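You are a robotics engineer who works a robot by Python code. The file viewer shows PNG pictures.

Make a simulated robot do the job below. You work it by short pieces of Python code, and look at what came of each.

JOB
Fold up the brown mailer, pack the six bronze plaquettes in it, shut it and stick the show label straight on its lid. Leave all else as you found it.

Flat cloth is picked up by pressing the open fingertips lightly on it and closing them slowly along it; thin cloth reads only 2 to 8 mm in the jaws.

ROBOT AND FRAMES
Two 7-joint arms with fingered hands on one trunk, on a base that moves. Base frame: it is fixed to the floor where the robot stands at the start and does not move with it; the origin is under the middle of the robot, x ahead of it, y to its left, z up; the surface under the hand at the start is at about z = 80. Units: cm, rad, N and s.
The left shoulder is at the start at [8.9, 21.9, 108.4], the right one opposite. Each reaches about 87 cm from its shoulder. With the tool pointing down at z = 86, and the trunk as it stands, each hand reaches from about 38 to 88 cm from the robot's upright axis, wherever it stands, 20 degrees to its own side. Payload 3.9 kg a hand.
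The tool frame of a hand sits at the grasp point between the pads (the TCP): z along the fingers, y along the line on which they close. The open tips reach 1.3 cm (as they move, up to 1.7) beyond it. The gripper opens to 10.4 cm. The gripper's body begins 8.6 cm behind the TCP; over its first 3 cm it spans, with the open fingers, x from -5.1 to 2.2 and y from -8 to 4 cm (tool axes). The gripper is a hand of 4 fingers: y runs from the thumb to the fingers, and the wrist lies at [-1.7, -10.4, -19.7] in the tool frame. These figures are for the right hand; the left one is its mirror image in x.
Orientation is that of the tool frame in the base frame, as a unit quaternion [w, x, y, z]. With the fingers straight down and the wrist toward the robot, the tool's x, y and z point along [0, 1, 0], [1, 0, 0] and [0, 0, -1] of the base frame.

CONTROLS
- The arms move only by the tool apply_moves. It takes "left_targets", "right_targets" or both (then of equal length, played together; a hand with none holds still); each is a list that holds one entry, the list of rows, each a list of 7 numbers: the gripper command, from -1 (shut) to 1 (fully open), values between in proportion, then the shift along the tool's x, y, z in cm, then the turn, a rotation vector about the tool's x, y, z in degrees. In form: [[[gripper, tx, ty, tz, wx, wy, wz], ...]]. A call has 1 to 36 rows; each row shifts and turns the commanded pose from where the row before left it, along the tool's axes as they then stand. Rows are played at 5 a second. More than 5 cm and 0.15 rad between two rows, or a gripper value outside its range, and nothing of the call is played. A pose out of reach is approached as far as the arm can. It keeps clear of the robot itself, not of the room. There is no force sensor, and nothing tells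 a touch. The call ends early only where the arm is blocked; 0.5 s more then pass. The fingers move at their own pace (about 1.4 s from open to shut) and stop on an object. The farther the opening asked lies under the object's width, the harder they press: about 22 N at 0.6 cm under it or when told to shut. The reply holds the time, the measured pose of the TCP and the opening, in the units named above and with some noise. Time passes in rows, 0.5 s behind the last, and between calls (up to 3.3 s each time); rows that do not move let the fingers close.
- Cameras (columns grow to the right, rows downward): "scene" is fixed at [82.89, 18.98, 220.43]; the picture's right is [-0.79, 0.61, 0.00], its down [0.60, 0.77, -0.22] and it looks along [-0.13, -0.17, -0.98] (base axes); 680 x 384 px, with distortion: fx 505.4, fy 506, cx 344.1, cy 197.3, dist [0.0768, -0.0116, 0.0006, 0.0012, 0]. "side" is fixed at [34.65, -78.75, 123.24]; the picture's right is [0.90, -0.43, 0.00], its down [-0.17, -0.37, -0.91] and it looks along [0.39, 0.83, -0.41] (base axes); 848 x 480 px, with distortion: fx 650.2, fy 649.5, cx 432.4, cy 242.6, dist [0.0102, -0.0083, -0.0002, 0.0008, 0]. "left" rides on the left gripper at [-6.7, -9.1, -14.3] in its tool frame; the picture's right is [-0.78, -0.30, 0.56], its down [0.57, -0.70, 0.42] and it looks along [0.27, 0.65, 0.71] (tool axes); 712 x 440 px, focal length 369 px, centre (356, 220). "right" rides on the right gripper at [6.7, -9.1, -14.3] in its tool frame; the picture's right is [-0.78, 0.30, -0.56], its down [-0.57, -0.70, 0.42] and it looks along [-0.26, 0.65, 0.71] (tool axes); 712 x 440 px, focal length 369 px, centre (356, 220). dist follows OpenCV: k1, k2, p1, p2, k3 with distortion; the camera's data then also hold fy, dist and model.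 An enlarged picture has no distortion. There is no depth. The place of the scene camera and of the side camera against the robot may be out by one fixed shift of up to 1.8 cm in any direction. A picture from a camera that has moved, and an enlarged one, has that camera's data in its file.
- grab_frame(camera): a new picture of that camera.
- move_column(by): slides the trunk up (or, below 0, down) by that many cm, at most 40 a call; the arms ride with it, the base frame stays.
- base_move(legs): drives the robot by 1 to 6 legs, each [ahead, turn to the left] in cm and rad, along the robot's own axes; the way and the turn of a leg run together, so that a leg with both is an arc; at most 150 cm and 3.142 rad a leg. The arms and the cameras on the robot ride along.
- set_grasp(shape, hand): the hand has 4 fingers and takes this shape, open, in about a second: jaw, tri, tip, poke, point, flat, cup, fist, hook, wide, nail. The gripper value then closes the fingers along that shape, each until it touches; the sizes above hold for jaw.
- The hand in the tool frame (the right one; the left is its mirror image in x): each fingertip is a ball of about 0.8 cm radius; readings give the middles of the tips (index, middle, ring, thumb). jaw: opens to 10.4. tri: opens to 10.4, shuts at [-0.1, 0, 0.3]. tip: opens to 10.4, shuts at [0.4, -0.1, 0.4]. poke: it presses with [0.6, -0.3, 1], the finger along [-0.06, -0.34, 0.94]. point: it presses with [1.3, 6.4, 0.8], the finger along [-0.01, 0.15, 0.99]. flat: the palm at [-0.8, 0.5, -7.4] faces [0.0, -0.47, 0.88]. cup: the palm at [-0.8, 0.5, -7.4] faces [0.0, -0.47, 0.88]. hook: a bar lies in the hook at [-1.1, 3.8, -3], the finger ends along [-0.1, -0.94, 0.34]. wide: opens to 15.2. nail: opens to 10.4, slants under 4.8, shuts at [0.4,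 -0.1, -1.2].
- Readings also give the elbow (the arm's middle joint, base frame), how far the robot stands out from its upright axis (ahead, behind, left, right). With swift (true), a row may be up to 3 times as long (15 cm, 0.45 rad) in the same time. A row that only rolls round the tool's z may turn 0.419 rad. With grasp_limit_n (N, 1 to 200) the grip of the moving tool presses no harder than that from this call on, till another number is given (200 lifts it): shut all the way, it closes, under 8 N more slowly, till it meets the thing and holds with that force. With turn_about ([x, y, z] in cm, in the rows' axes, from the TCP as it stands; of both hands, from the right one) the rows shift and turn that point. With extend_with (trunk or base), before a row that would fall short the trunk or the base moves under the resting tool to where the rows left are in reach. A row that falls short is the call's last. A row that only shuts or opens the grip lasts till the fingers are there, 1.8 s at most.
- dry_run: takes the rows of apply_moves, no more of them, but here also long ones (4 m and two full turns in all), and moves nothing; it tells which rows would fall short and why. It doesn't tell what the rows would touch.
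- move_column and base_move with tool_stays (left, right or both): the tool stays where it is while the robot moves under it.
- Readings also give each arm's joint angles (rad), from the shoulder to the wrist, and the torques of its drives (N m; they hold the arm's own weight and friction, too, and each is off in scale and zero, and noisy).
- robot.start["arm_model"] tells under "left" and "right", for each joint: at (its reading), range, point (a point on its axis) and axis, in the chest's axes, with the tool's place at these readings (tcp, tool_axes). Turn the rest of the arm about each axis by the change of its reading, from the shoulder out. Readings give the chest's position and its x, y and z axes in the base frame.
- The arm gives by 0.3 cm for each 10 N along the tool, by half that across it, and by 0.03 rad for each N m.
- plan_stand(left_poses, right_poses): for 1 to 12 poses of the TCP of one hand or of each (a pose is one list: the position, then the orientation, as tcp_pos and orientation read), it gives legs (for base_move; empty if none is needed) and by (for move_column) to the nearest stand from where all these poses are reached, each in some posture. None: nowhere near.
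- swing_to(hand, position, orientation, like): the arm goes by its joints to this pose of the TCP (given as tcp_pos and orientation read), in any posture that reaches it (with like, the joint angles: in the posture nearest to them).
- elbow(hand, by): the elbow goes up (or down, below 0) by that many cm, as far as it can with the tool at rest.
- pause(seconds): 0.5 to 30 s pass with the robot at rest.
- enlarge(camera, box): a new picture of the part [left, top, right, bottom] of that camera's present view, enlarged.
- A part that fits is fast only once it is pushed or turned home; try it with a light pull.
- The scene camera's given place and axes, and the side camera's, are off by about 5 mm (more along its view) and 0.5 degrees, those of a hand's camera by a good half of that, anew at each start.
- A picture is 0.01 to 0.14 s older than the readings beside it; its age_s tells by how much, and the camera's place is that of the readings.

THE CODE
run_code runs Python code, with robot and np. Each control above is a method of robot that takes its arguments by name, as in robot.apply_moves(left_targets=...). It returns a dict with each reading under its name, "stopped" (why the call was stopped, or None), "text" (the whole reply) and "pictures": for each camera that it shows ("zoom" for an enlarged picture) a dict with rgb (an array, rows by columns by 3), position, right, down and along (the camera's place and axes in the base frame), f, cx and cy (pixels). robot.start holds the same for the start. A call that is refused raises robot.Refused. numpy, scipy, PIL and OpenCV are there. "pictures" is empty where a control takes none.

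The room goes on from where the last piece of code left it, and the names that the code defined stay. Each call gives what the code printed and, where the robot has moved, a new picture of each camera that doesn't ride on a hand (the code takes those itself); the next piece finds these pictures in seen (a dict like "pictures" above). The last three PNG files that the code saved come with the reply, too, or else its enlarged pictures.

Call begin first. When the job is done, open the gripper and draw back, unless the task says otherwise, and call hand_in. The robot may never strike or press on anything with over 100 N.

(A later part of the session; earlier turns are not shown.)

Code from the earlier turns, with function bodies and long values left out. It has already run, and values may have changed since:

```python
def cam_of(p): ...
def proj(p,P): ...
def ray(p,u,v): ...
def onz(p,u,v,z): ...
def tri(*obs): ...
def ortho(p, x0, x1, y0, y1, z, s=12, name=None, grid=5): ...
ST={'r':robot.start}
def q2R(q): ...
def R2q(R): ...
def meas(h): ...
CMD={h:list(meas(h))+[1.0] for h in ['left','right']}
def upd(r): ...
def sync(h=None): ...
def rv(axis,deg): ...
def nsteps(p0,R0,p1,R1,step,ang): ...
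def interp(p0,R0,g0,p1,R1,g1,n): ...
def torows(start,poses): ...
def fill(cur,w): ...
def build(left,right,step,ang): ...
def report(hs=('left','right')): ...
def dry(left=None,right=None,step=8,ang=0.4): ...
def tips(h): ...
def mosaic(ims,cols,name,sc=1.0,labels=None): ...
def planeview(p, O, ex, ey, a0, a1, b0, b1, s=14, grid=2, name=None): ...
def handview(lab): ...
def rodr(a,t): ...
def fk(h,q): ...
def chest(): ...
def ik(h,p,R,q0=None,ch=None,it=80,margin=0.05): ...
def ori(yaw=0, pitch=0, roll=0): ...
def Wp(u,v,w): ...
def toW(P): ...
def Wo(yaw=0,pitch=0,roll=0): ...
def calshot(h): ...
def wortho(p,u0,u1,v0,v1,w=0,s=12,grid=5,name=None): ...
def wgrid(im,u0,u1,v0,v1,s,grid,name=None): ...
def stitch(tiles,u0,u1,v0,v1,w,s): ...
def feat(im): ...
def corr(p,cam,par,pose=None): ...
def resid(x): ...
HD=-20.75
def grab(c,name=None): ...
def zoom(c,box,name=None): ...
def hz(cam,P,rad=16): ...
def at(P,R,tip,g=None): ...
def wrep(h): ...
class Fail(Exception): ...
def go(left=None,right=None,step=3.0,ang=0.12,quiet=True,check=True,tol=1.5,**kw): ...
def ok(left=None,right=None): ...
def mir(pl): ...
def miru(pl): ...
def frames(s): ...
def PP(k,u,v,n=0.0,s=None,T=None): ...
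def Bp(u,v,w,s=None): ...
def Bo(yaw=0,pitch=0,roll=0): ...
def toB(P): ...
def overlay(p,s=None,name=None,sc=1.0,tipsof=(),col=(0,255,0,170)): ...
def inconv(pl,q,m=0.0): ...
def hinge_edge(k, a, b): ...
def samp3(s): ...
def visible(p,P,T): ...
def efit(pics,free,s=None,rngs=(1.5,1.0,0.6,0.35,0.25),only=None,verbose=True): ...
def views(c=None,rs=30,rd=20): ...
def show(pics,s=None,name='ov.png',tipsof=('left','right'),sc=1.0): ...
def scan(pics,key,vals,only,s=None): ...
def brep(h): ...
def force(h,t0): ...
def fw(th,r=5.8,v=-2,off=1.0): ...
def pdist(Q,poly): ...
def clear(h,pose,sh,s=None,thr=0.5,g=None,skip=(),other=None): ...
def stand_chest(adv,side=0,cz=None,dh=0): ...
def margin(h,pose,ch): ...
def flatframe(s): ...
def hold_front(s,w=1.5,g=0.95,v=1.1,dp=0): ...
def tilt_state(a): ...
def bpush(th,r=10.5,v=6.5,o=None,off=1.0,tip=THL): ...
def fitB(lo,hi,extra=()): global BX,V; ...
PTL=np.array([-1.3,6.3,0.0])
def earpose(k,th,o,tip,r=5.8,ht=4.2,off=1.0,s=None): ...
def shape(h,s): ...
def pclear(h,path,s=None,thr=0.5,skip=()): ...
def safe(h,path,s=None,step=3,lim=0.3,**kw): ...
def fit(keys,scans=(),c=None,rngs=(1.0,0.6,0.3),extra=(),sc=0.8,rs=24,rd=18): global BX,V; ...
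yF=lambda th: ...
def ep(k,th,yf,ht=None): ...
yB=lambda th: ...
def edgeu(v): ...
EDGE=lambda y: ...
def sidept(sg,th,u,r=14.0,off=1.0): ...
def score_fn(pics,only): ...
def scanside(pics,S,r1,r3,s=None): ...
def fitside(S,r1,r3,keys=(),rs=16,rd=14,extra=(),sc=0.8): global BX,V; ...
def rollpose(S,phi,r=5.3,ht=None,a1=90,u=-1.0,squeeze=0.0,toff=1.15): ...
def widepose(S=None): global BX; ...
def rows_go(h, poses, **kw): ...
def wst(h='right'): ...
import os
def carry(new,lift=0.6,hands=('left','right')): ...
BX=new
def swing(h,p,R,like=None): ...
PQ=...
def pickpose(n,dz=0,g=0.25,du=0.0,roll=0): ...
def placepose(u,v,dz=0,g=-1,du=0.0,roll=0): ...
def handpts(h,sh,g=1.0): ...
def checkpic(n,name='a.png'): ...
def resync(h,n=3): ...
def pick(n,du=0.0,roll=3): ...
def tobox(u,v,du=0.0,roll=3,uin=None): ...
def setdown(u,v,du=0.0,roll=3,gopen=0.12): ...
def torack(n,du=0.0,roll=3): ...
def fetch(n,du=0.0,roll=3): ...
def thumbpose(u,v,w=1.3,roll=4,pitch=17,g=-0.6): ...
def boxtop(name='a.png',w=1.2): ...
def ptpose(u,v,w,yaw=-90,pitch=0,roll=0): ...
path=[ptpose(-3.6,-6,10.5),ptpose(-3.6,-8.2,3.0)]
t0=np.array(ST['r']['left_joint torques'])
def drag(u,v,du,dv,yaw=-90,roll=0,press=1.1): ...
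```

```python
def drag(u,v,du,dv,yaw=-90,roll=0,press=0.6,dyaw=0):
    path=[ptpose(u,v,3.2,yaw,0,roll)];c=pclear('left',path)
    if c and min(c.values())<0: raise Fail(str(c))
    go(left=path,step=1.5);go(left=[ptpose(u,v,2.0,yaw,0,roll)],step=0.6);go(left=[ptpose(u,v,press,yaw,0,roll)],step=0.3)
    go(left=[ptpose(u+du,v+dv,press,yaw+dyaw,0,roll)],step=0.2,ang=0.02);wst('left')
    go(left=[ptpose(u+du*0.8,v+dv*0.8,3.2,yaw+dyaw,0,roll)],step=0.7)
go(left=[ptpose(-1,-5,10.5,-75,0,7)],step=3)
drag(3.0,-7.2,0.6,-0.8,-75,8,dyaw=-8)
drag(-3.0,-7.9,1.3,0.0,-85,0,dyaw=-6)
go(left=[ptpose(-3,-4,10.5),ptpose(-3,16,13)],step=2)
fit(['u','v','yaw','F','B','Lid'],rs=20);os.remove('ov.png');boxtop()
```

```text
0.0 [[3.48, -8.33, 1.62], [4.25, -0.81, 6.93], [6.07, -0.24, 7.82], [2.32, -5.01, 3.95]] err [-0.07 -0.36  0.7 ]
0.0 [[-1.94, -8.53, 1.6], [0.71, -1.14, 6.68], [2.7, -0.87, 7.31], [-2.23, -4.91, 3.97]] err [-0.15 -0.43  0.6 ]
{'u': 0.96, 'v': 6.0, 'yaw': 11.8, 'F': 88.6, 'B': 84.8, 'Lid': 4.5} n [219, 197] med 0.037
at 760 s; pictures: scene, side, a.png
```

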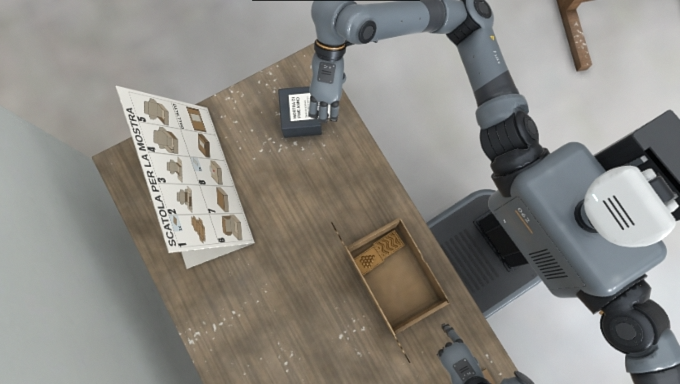

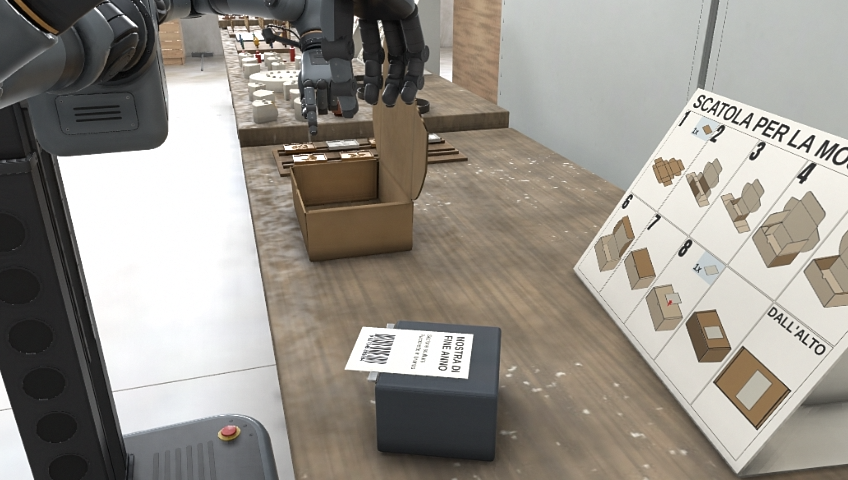

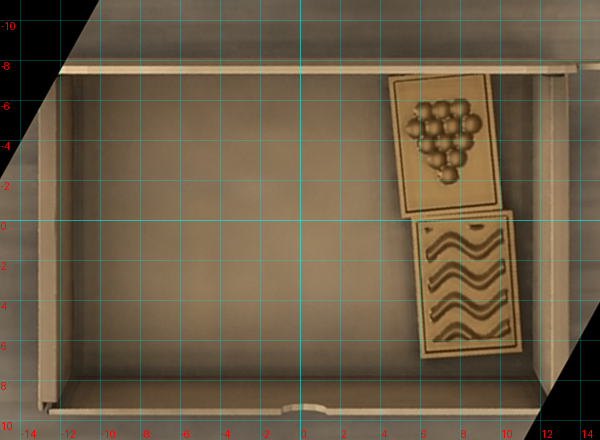

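```python
go(left=[ptpose(-3,-5,10.5)],step=3)
drag(-3.2,-8.3,0.0,1.15,-90,0)
go(left=[ptpose(-3,-4,10.5),ptpose(-3,16,13)],step=2)
shape('left','tri');go(left=[placepose(-1,24,11,g=0.25,roll=3)])
def setdown2(u0,u,v,du=0.0,roll=3,gopen=0.06):
    go(left=[placepose(u0,v,1.0,du=du,roll=roll)],step=0.7)
    go(left=[placepose(u0,v,0.25,du=du,roll=roll),placepose(u,v,0.2,du=du,roll=roll),placepose(u,v,0.0,du=du,roll=roll)],step=0.3);wst('left')
    go(left=[(None,None,gopen)]);go(left=[(None,)]);wst('left')
    go(left=[(CMD['left'][0]+[0,0,2.5],)],step=0.6)
def leave(u,v): go(left=[placepose(min(u,0.5),min(v,4),10.5,g=0.1,roll=3),placepose(-1,24,11,g=0.25,roll=3)],step=2.5)
a=fetch('wheat',-0.7,5)
tobox(4.2,0.2,du=-0.7,roll=5,uin=2.8)
b=grab('left')
setdown2(3.5,4.25,0.2,du=-0.7,roll=5);leave(3,0)
mosaic([a['rgb'],b['rgb'],boxtop(None)],3,'a.png',0.75)
```

```text
0.0 [[-3.04, -8.16, 1.71], [-0.67, -0.51, 6.83], [1.31, -0.18, 7.47], [-3.49, -4.34, 4.09]] err [ 0.14 -0.59  0.74]
tips z [82.  82.2 82.2]
width 4.19 tips z [82.07 82.22 82.24]
width 4.19
{}
width 4.13
4.1 [[2.66, -2.86, 1.26], [4.69, -2.86, 1.42], [5.95, 0.5, 8.26], [3.48, 3.34, 1.38]] err [ 0.03 -0.15  0.15]
5.64 [[2.71, -3.72, 1.22], [4.77, -3.44, 1.34], [6.11, 0.75, 7.29], [3.65, 3.88, 1.36]] err [ 0.19 -0.07  0.07]
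at 803 s; pictures: scene, side, a.png
```

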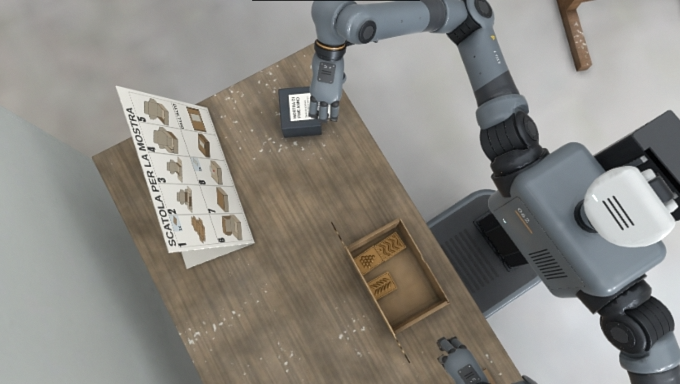

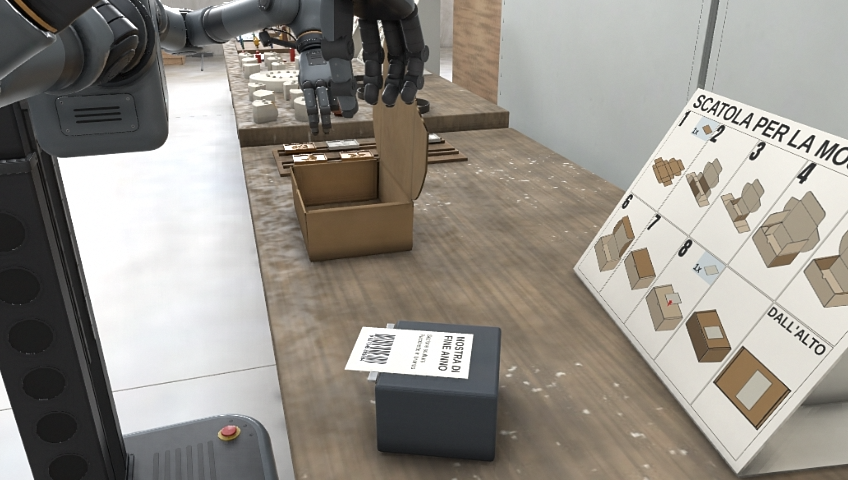

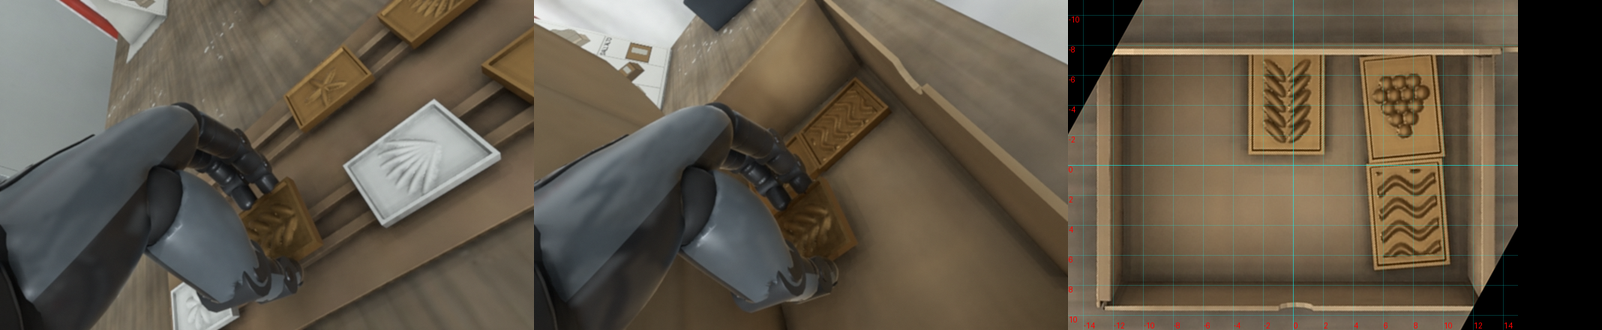

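```python
fit(['u','v','yaw','F','B','Lid'],rs=20);os.remove('ov.png')
a=fetch('star',0,2)
tobox(-2.9,0.1,roll=2,uin=-3.0)
setdown2(-3.3,-2.85,0.1,roll=2)
go(left=[thumbpose(-2.9,4.6,4,roll=0)],step=1);go(left=[thumbpose(-2.9,4.6,1.35,roll=0)],step=0.6)
go(left=[thumbpose(-2.9,0.85,1.35,roll=0)],step=0.35);wst('left')
go(left=[thumbpose(-2.9,3,1.6,roll=0),thumbpose(-2,4.5,4,roll=2),thumbpose(4.0,4.8,4,roll=9),thumbpose(4.0,4.8,1.35,roll=9)],step=1)
go(left=[thumbpose(4.0,1.5,1.35,roll=9)],step=0.35);wst('left')
go(left=[thumbpose(3.6,3.5,2.5,roll=9)],step=1);leave(0,3)
fit(['u','v','yaw','F','B','Lid'],rs=20);os.remove('ov.png');boxtop()
```

```text
{'u': 0.99, 'v': 5.98, 'yaw': 11.8, 'F': 88.6, 'B': 84.7, 'Lid': 4.5} n [221, 201] med 0.04
tips z [82.26 82.3  82.5 ]
width 4.16 tips z [82.37 82.45 82.55]
width 3.11
Traceback (most recent call last):
  File "code103", line 3, in <module>
    a=fetch('star',0,2)
  File "code96", line 6, in fetch
    if not 3.8<ST['r']['left_width']<5.2: raise Fail('grip')
                                          ^^^^^^^^^^^^^^^^^^
Fail: grip
at 812 s; pictures: scene, side, 1053_zoom.png, 1054_zoom.png
```

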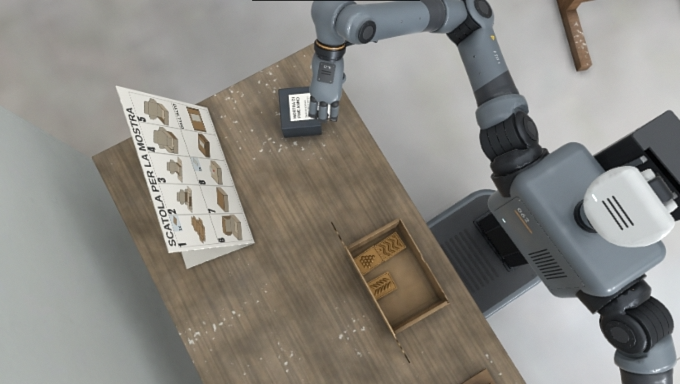

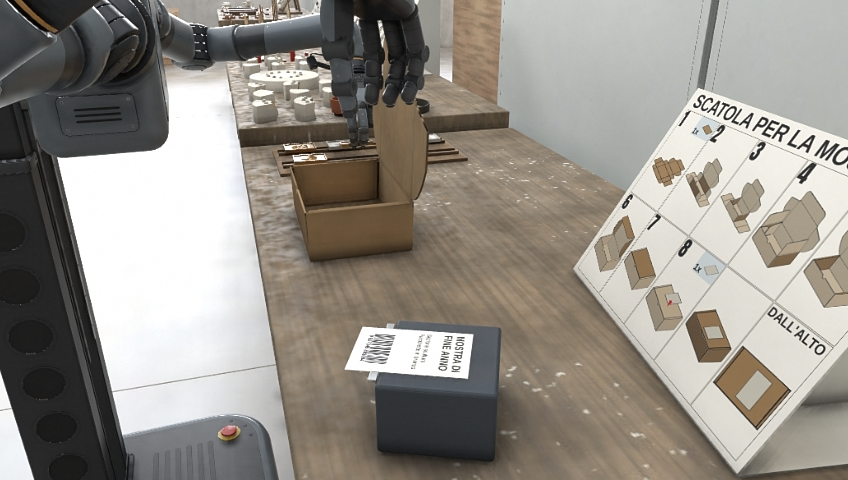

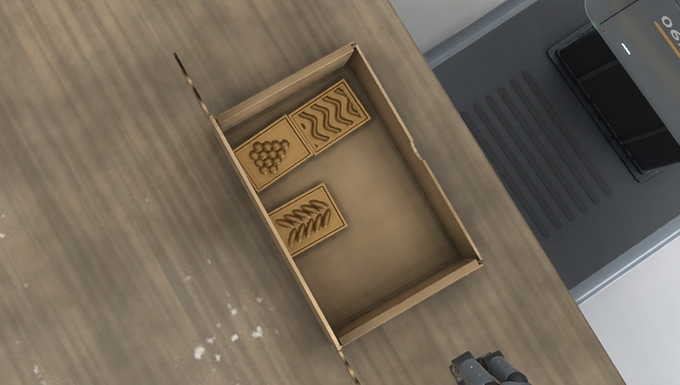

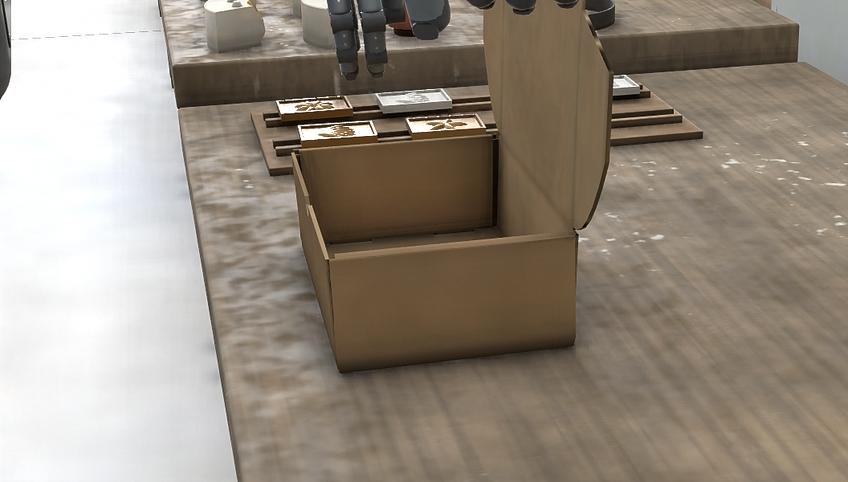

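```python
print(ST['r']['left_fingertips'],meas('left')[0])
a=grab('left');b=hz('side',meas('left')[0]+[0,0,-1],7)
mosaic([a['rgb'],b['rgb']],2,'a.png',0.9);print(ST['r']['left_width'])
```

```text
[[-0.87, 2.3, 0.43], [1.11, 2.4, 0.25], [3.0, -0.48, -6.42], [0.09, -2.86, 0.36]] [80.87 55.02 85.74]
3.11
at 812 s; pictures: a.png
```

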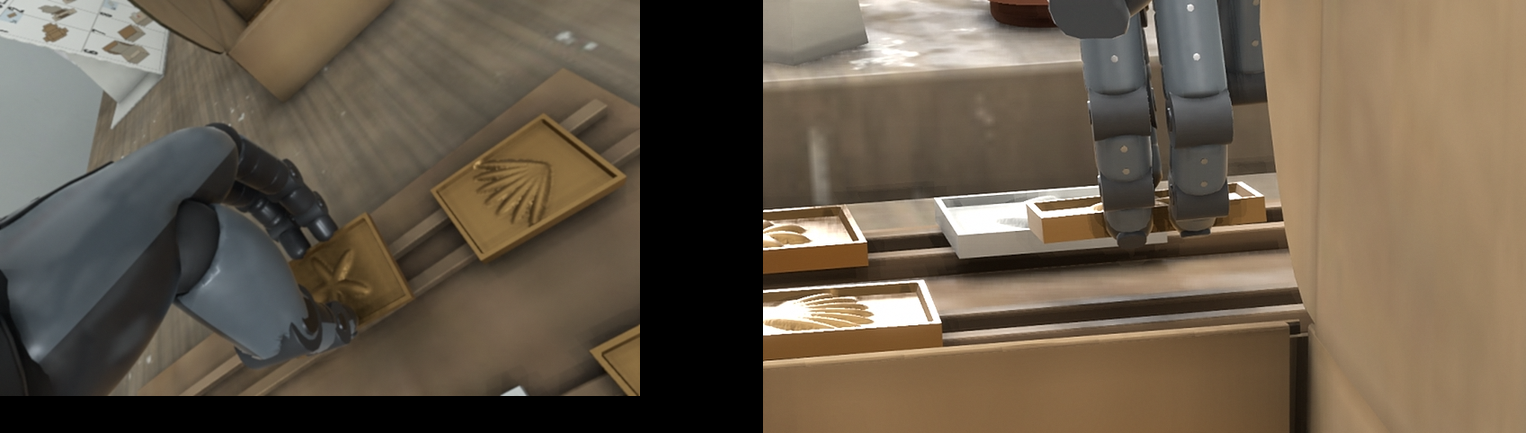

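```python
go(left=[(CMD['left'][0]+[0,0,-2.2],)],step=0.5);print(ST['r']['left_width'])
go(left=[(CMD['left'][0]+[0,0,-0.6],)],step=0.2);print(ST['r']['left_width'],meas('left')[0]-CMD['left'][0])
go(left=[(None,None,0.3)]);go(left=[(None,)])
go(left=[pickpose('star',6,roll=2)],step=1.5)
I=checkpic('star',None)
mosaic([I,ortho(grab('left'),66,90,48,72,82.5,18,grid=2)],2,'a.png')
```

```text
3.09
3.1 [0.24 0.06 0.34]
at 818 s; pictures: scene, side, a.png
```

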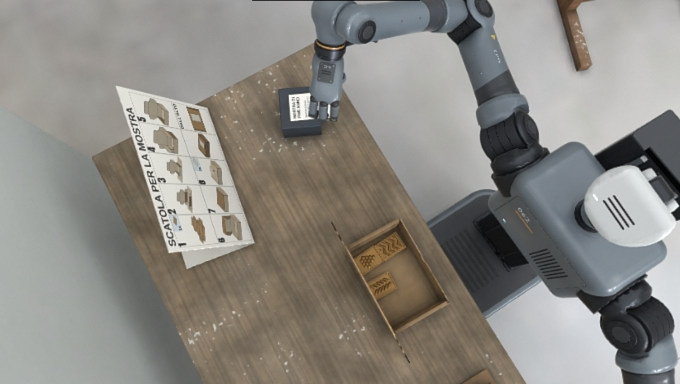

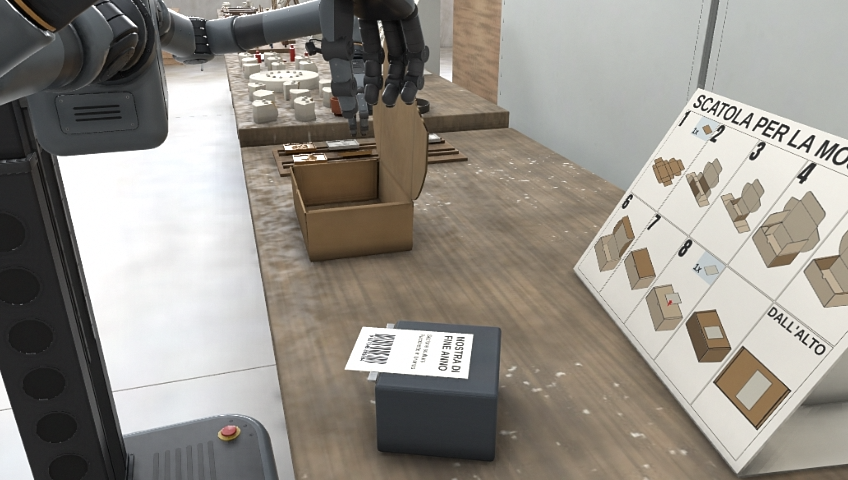

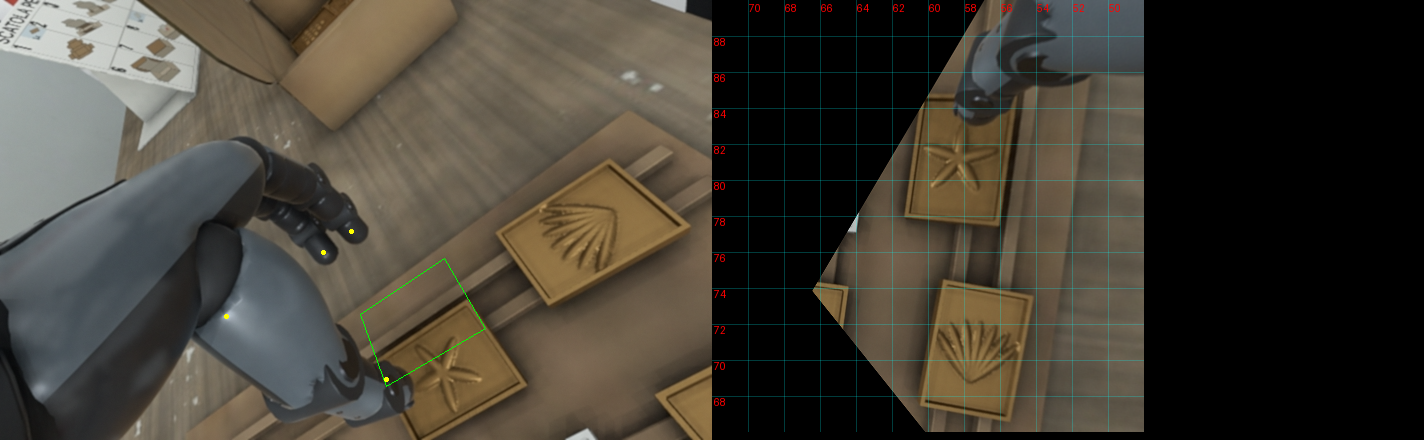

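```python
b=hz('side',np.array([81,58,82.]),7)
go(left=[(np.array([74,60,95.]),ori(-40,-20))]);robot.pause(seconds=0.5);p1=grab('left')
go(left=[(np.array([78,68,96.]),ori(-75,-25))]);robot.pause(seconds=0.5);p2=grab('left')
mosaic([b['rgb'],p1['rgb'],p2['rgb'],ortho(p2,66,90,48,72,82.5,18,grid=2)],2,'a.png',0.95)
```

```text
at 823 s; pictures: scene, side, a.png
```

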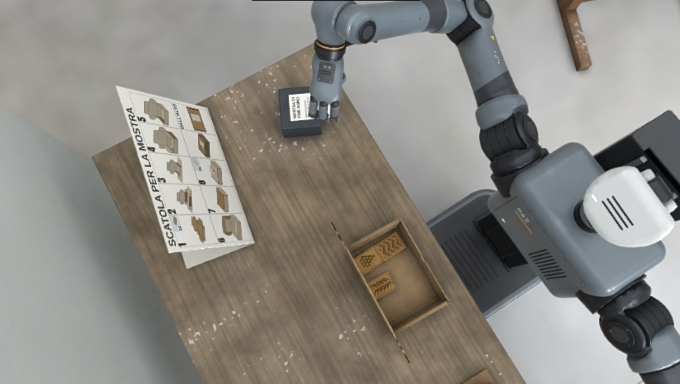

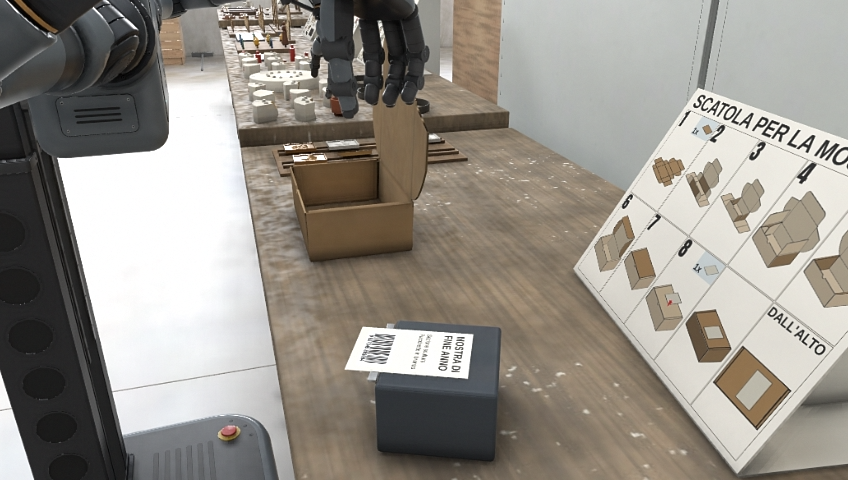

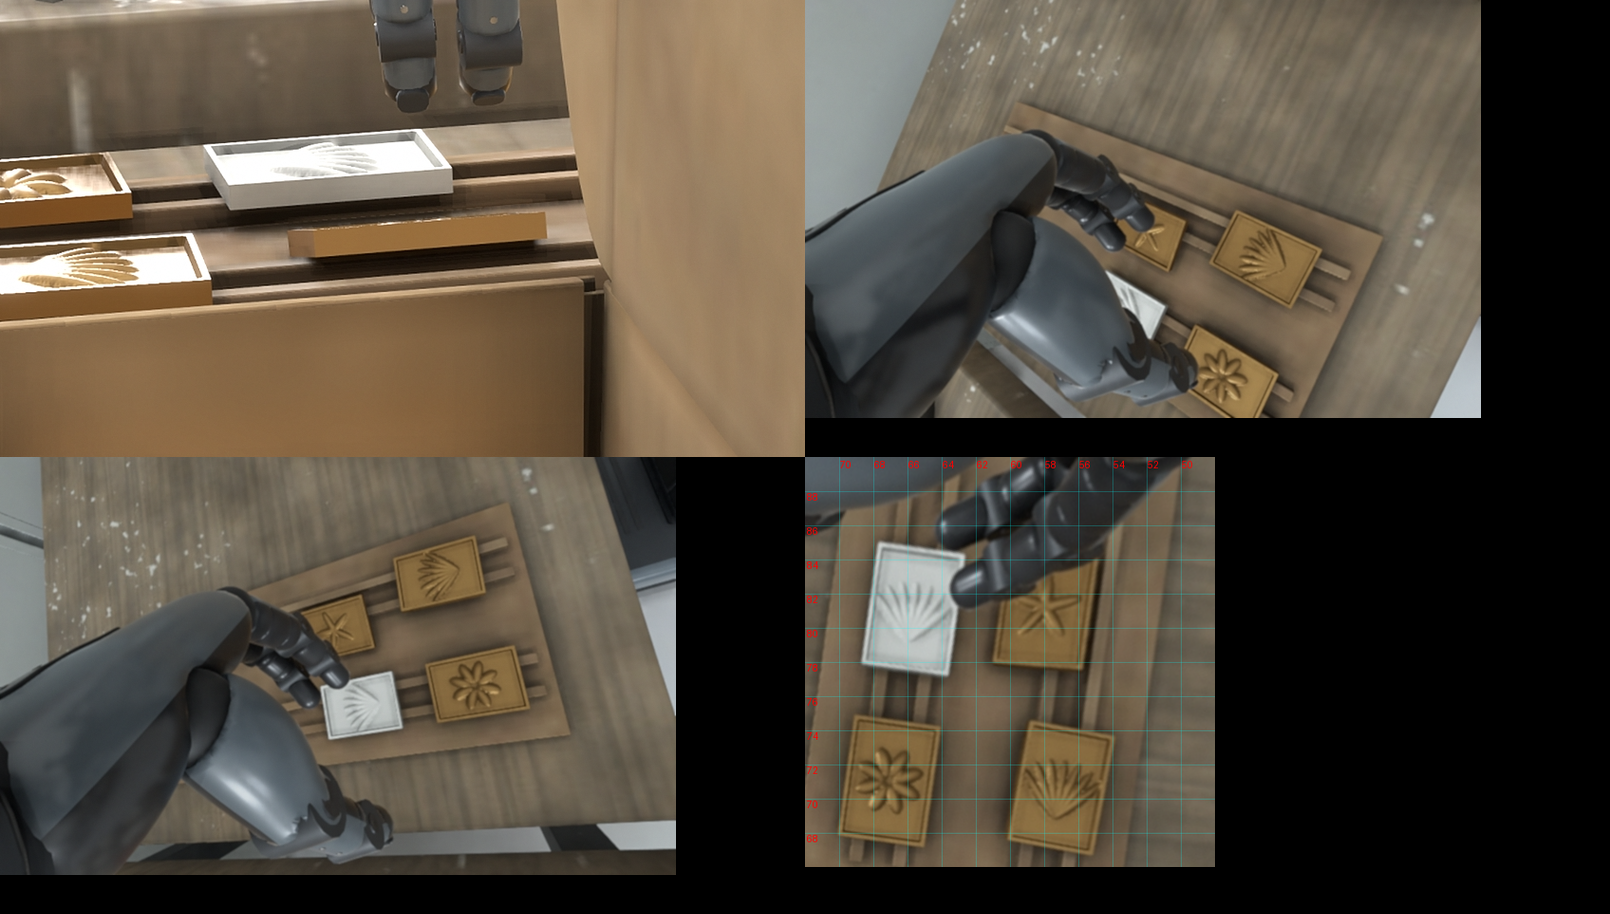

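```python
NR,e1=tri((p1,402,232.6),(p2,386.3,145.3),(b,330.5,243));NL,e2=tri((p1,385,283),(p2,394.7,200),(b,305,244))
print(NR,e1,NL,e2,np.linalg.norm(NL-NR))
d=ray(b,573.7,223);print([b['position']+d*t for t in [(NR[2]-b['position'][2])/d[2]]])
ev=(NL-NR)/np.linalg.norm(NL-NR);print('tilt',np.degrees(np.arcsin(ev[2])),'yaw',np.degrees(np.arctan2(ev[1],ev[0]))-90)
```

```text
[77.27 56.1  82.89] [0.12, 0.32, 0.21] [78.1  60.73 81.59] [0.13, 0.1, 0.07] 4.882131734781898
[array([84.53, 55.37, 82.89])]
tilt -15.510661007002359 yaw -10.087541497346194
at 823 s; pictures: none, as the robot has not moved
```

```python
shape('left','tip');go(left=[(None,None,0.68)]);go(left=[(None,)]);print(ST['r']['left_fingertips'])
TM=np.array([-0.5,0,0.3])
def endpose(P,roll,g=None): return at(np.array(P,float),rv([0,0,1],-8)@rv([1,0,0],roll)@ori(6,0),TM,g)
C=np.array([81.15,57.8,81.87])
go(left=[endpose(C+[0,1.5,9],-9)]);go(left=[endpose(C+[0,0.5,3],-9)],step=1.5);resync('left')
go(left=[endpose(C,-9)],step=0.5);print(tips('left')[[0,3]])
a=grab('left')
go(left=[(None,None,-1)],grasp_limit_n=16);go(left=[(None,)]);print(ST['r']['left_width'],tips('left')[[0,3]])
go(left=[endpose(C+[0,0,1.2],-9),endpose(C+[0,0,1.5],6)],step=0.3,ang=0.04);print(ST['r']['left_width'])
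c=grab('left');b=hz('side',np.array([81,58,83.]),7)
mosaic([a['rgb'],c['rgb'],b['rgb']],3,'a.png',0.7)
```

```text
[[-1.15, 4.05, 0.59], [1.13, -0.23, -4.64], [3.05, -0.73, -5.47], [0.01, -4.31, 0.28]]
[[86.01 57.01 82.35]
 [75.73 58.52 82.33]]
7.62 [[85.9  56.84 82.3 ]
 [76.78 58.38 82.27]]
6.62
at 838 s; pictures: scene, side, a.png
```

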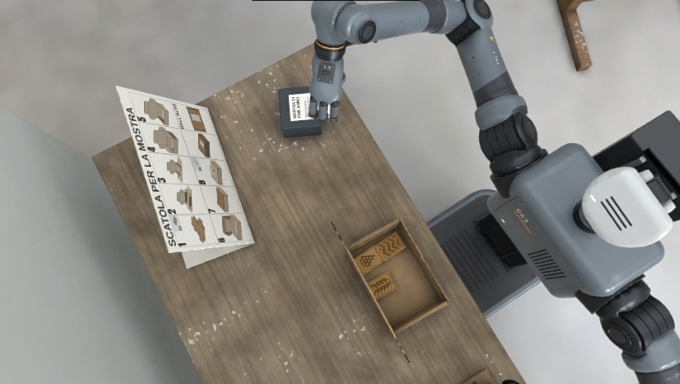

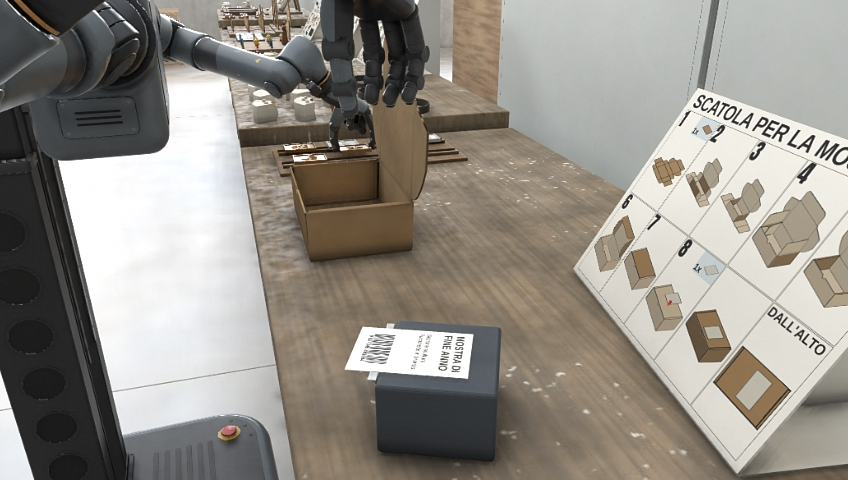

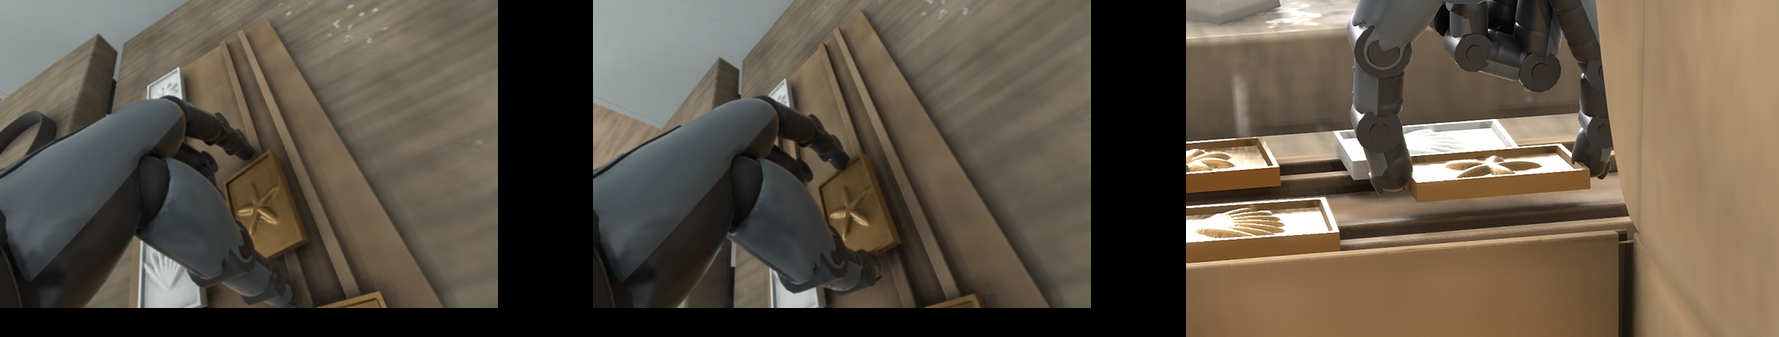

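```python
C2=np.array([81.3,54.95,82.3])
go(left=[endpose(C2+[0,0,1.2],6)],step=0.5);print(tips('left')[[0,3]])
go(left=[endpose(C2,6)],step=0.2);print(tips('left')[[0,3]],meas('left')[0]-CMD['left'][0])
b=hz('side',np.array([81,56,83.]),7)
go(left=[(None,None,0.6)]);go(left=[(None,)])
go(left=[endpose(C2+[0,0,3],6)],step=0.6);go(left=[(np.array([78,64,96.]),ori(-40,-22))]);robot.pause(seconds=0.5);p1=grab('left')
mosaic([b['rgb'],ortho(p1,64,90,48,72,82.5,18,grid=2)],2,'a.png',1)
```

```text
[[85.43 54.27 83.47]
 [77.44 55.53 83.5 ]]
[[85.34 54.37 82.51]
 [77.43 55.66 82.58]] [0.03 0.06 0.34]
at 847 s; pictures: scene, side, a.png
```

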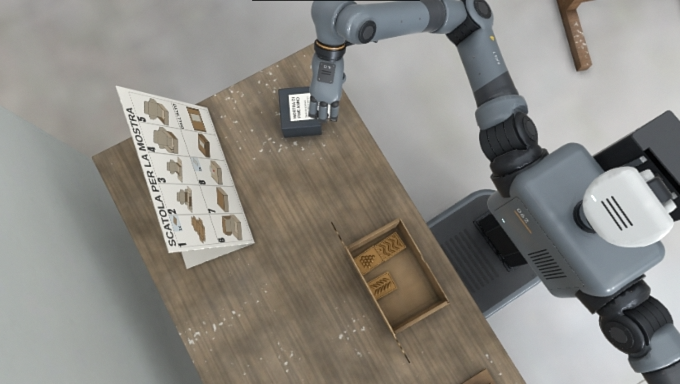

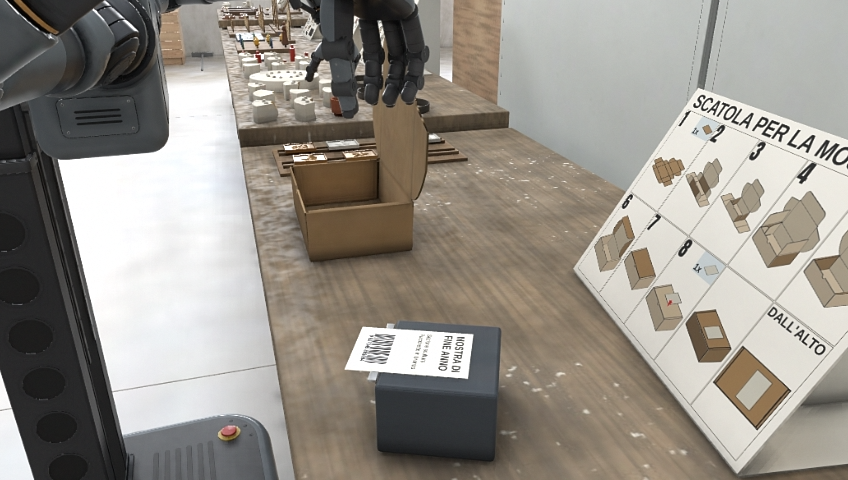

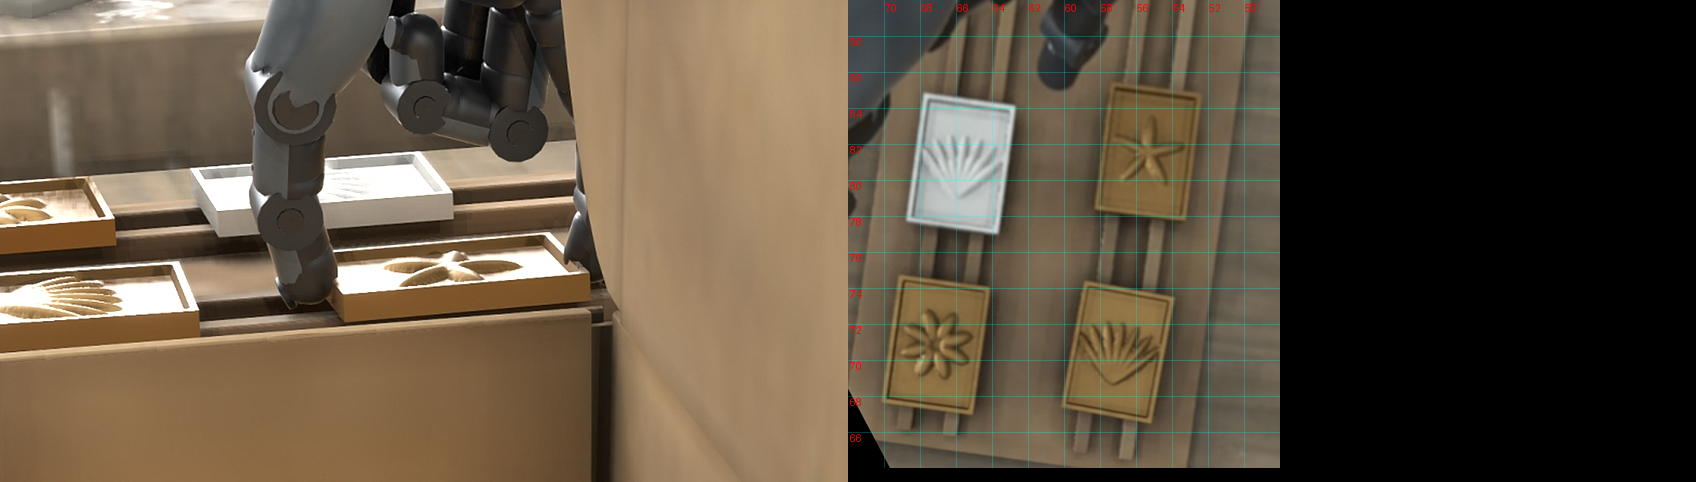

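```python
PQ['star']=(81.57,55.17,-7.3)
shape('left','tri')
def pick(n,du=0.0,roll=3):
    go(left=[pickpose(n,2.5,du=du,roll=roll)],step=1.5);resync('left')
    go(left=[pickpose(n,-0.12,du=du,roll=roll)],step=0.7);z=tips('left')[[0,1,3],2];upd(robot.pause(seconds=0.5));z=(z+tips('left')[[0,1,3],2])/2
    e=z.mean()-82.17;print('tips z',z)
    if abs(e)>0.06: go(left=[(CMD['left'][0]-[0,0,np.clip(e,-0.3,0.3)],)])
    go(left=[(None,None,-1)],grasp_limit_n=16);go(left=[(None,)]);print('width',ST['r']['left_width'],'tips z',tips('left')[[0,1,3],2])
    go(left=[(CMD['left'][0]+[0,0,0.6],)],step=0.3);w=ST['r']['left_width'];print('width',w)
    if not 3.9<w<5.2: raise Fail('grip')
    go(left=[(CMD['left'][0]+[0,0,2.4],)],step=0.6);print('width',ST['r']['left_width'])
a=fetch('star',0,2)
tobox(-2.9,0.1,roll=2,uin=-3.0)
setdown2(-3.3,-2.85,0.1,roll=2)
go(left=[thumbpose(-2.9,4.6,4,roll=0)],step=1);go(left=[thumbpose(-2.9,4.6,1.35,roll=0)],step=0.6)
go(left=[thumbpose(-2.9,0.85,1.35,roll=0)],step=0.35);wst('left')
go(left=[thumbpose(-2.9,3,1.6,roll=0),thumbpose(-2,4.5,4,roll=2),thumbpose(4.0,4.8,4,roll=9),thumbpose(4.0,4.8,1.35,roll=9)],step=1)
go(left=[thumbpose(4.0,1.5,1.35,roll=9)],step=0.35);wst('left')
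go(left=[thumbpose(3.6,3.5,2.5,roll=9)],step=1);leave(0,3)
fit(['u','v','yaw','F','B','Lid'],rs=20);os.remove('ov.png');boxtop()
```

```text
tips z [82.17 82.23 82.29]
width 4.22 tips z [82.22 82.17 82.3 ]
width 4.25
width 4.25
{}
width 4.11
4.11 [[-3.72, -2.66, 1.28], [-1.65, -2.72, 1.24], [-0.06, 0.46, 8.14], [-2.77, 3.48, 1.35]] err [ 0.1  -0.07  0.08]
5.68 [[-3.77, -3.45, 1.28], [-1.73, -3.42, 1.29], [-0.07, 0.65, 7.18], [-2.78, 3.73, 1.4]] err [ 0.1  -0.07  0.07]
1.87 [[-3.89, -2.65, 2.3], [-1.85, -2.6, 2.31], [-0.03, 1.39, 7.02], [-3.04, 0.69, 1.29]] err [-0.09  0.03  0.01]
2.2 [[2.96, -2.0, 2.34], [4.98, -1.96, 2.66], [6.05, 2.03, 7.61], [4.0, 1.64, 1.6]] err [0.01 0.03 0.2 ]
{'u': 1.0, 'v': 5.94, 'yaw': 11.8, 'F': 88.6, 'B': 84.8, 'Lid': 4.3} n [220, 200] med 0.038
at 888 s; pictures: scene, side, a.png
```

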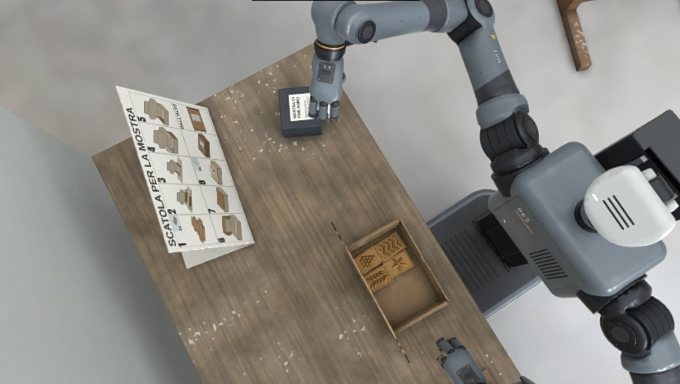

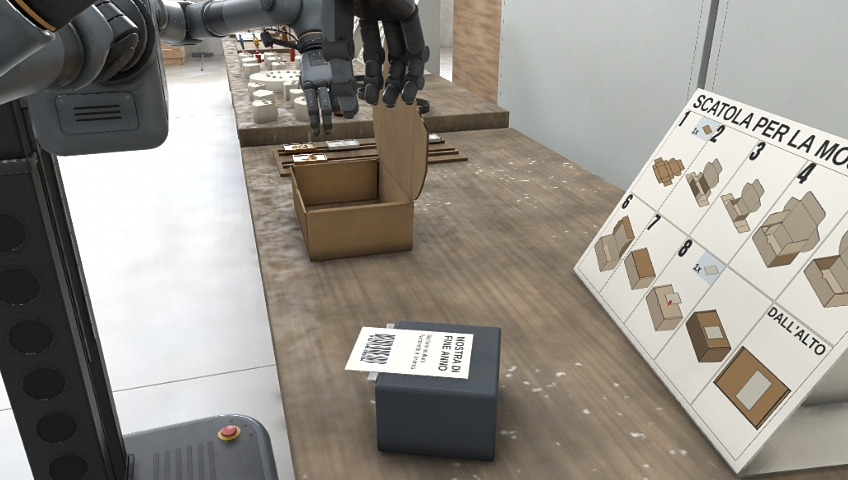

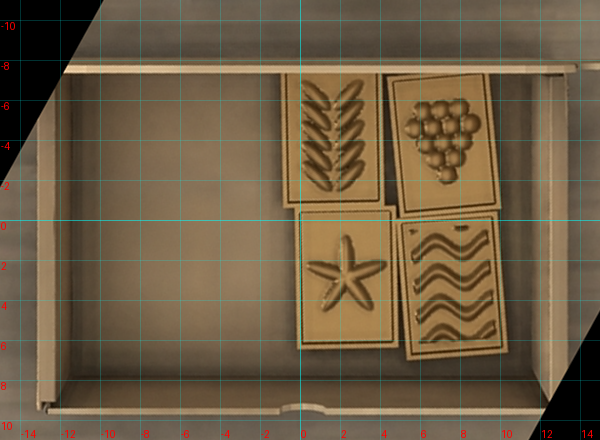

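```python
r=upd(robot.base_move(legs=[[-8,0]],tool_stays='left'));print(r['stopped'],r['robot x, y, heading']);sync();CMD['left'][2]=0.25
a=fetch('shell',-0.7,5)
tobox(4.2,5.5,du=-0.7,roll=5,uin=2.8)
setdown2(3.5,4.15,5.5,du=-0.7,roll=5);leave(3,5)
fit(['u','v','yaw','F','B','Lid'],rs=20);os.remove('ov.png');t1=boxtop(None)
a=fetch('flower',0,2)
tobox(-2.9,5.3,roll=2,uin=-3.0)
setdown2(-3.4,-2.95,5.3,roll=2);leave(-2,5)
fit(['u','v','yaw','F','B','Lid'],rs=20);os.remove('ov.png')
mosaic([t1,boxtop(None)],2,'a.png')
```

```text
None [21.67, 34.9, -0.084]
tips z [82.1  82.32 82.32]
width 4.18 tips z [82.17 82.21 82.23]
width 4.18
width 4.18
{}
width 4.16
4.17 [[2.41, 2.81, 1.3], [4.3, 2.83, 1.4], [5.74, 5.92, 8.28], [3.27, 8.91, 1.37]] err [-0.13 -0.    0.13]
5.5 [[2.44, 1.98, 1.18], [4.53, 2.02, 1.32], [5.89, 6.29, 7.22], [3.38, 9.31, 1.22]] err [-0.    0.08  0.07]
{'u': 1.0, 'v': 5.95, 'yaw': 11.8, 'F': 88.7, 'B': 84.7, 'Lid': 4.5} n [222, 201] med 0.036
tips z [81.88 81.86 81.97]
width 4.36 tips z [82.2  82.23 82.23]
width 4.36
width 4.36
{}
width 4.33
4.33 [[-4.06, 2.46, 1.34], [-2.06, 2.42, 1.37], [-0.44, 5.86, 8.16], [-3.11, 8.51, 1.37]] err [-0.17  0.04  0.15]
4.76 [[-3.97, 2.05, 1.11], [-1.84, 2.1, 1.2], [-0.07, 6.0, 7.68], [-2.9, 8.65, 1.25]] err [ 0.09 -0.01 -0.02]
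{'u': 1.03, 'v': 5.96, 'yaw': 11.7, 'F': 88.7, 'B': 84.7, 'Lid': 4.5} n [222, 200] med 0.036
at 945 s; pictures: scene, side, a.png
```

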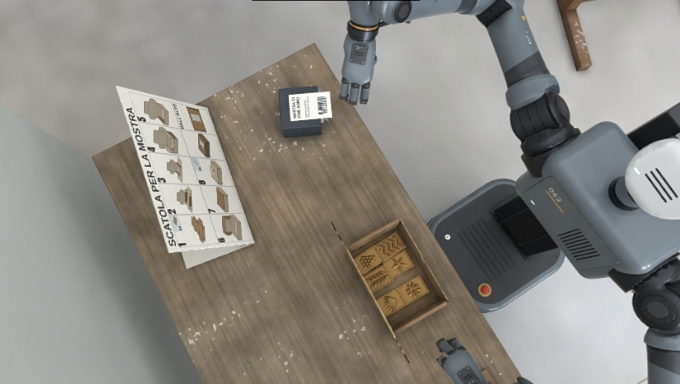

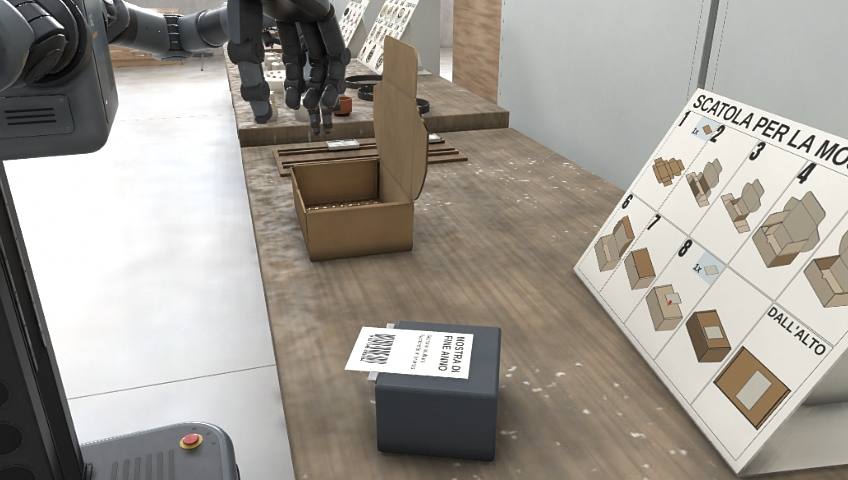

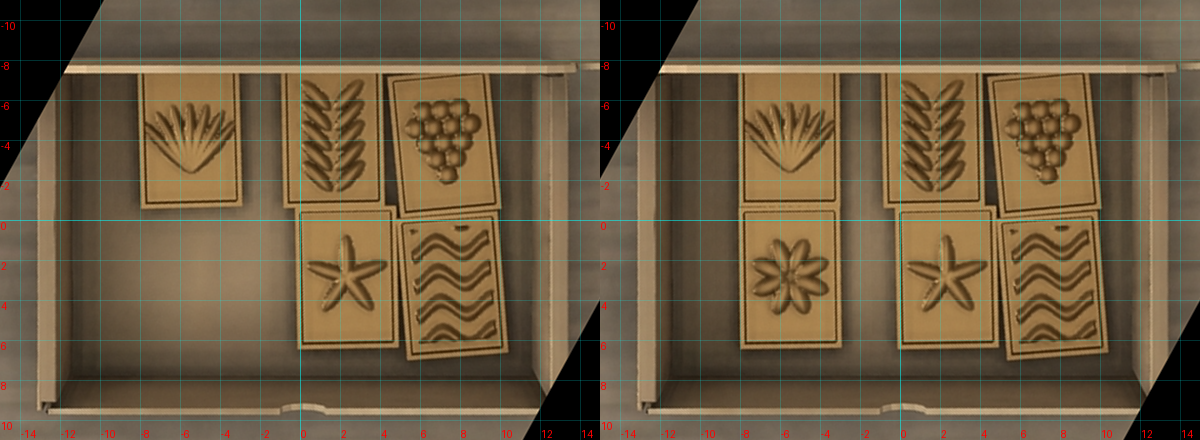

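```python
safe('left',[(Bp(-4,30,24),Bo(-50,0),1.0)])
safe('right',[(Bp(-4,-22,28),Bo(35,0),1.0)]);report()
print(ST['r']['left_elbow'],ST['r']['right_elbow'])
r=upd(robot.base_move(legs=[[-8,0],[0,0.33],[-17,0],[0,-0.36]]));print(r['stopped'],r['robot x, y, heading'])
x,y,th=r['robot x, y, heading'];tg=Bp(-49,0,0);d=tg[:2]-[x,y];a=np.arctan2(d[1],d[0]);print(tg,np.linalg.norm(d),a)
sync();report()
```

```text
left tcp [ 68.03  50.99 104.1 ] err [0.05 0.15 0.1 ] rot err [-0.1  0.1 -0.3] w 9.5 q [ 0.41  1.64 -0.06  2.37  1.89 -1.09 -0.02]
right tcp [ 59.83  -0.63 108.21] err [ 0.04 -0.12  0.21] rot err [-0.2 -0.3  0.2] w 9.62 q [-0.82  1.55  1.23  2.35  1.9  -1.18  0.08]
[38.95, 84.43, 117.28] [18.48, -15.33, 117.58]
None [-3.36, 31.65, -0.116]
[18.82 28.3  80.  ] 22.430317892922073 -0.15008019895022043
left tcp [ 43.71  45.98 104.09] err [0. 0. 0.] rot err [0. 0. 0.] w 9.94 q [ 0.43  1.65 -0.06  2.36  1.91 -1.1  -0.02]
right tcp [ 34.01  -5.04 108.19] err [0. 0. 0.] rot err [0. 0. 0.] w 10.3 q [-0.84  1.57  1.27  2.34  1.92 -1.19  0.09]
at 955 s; pictures: scene, side
```

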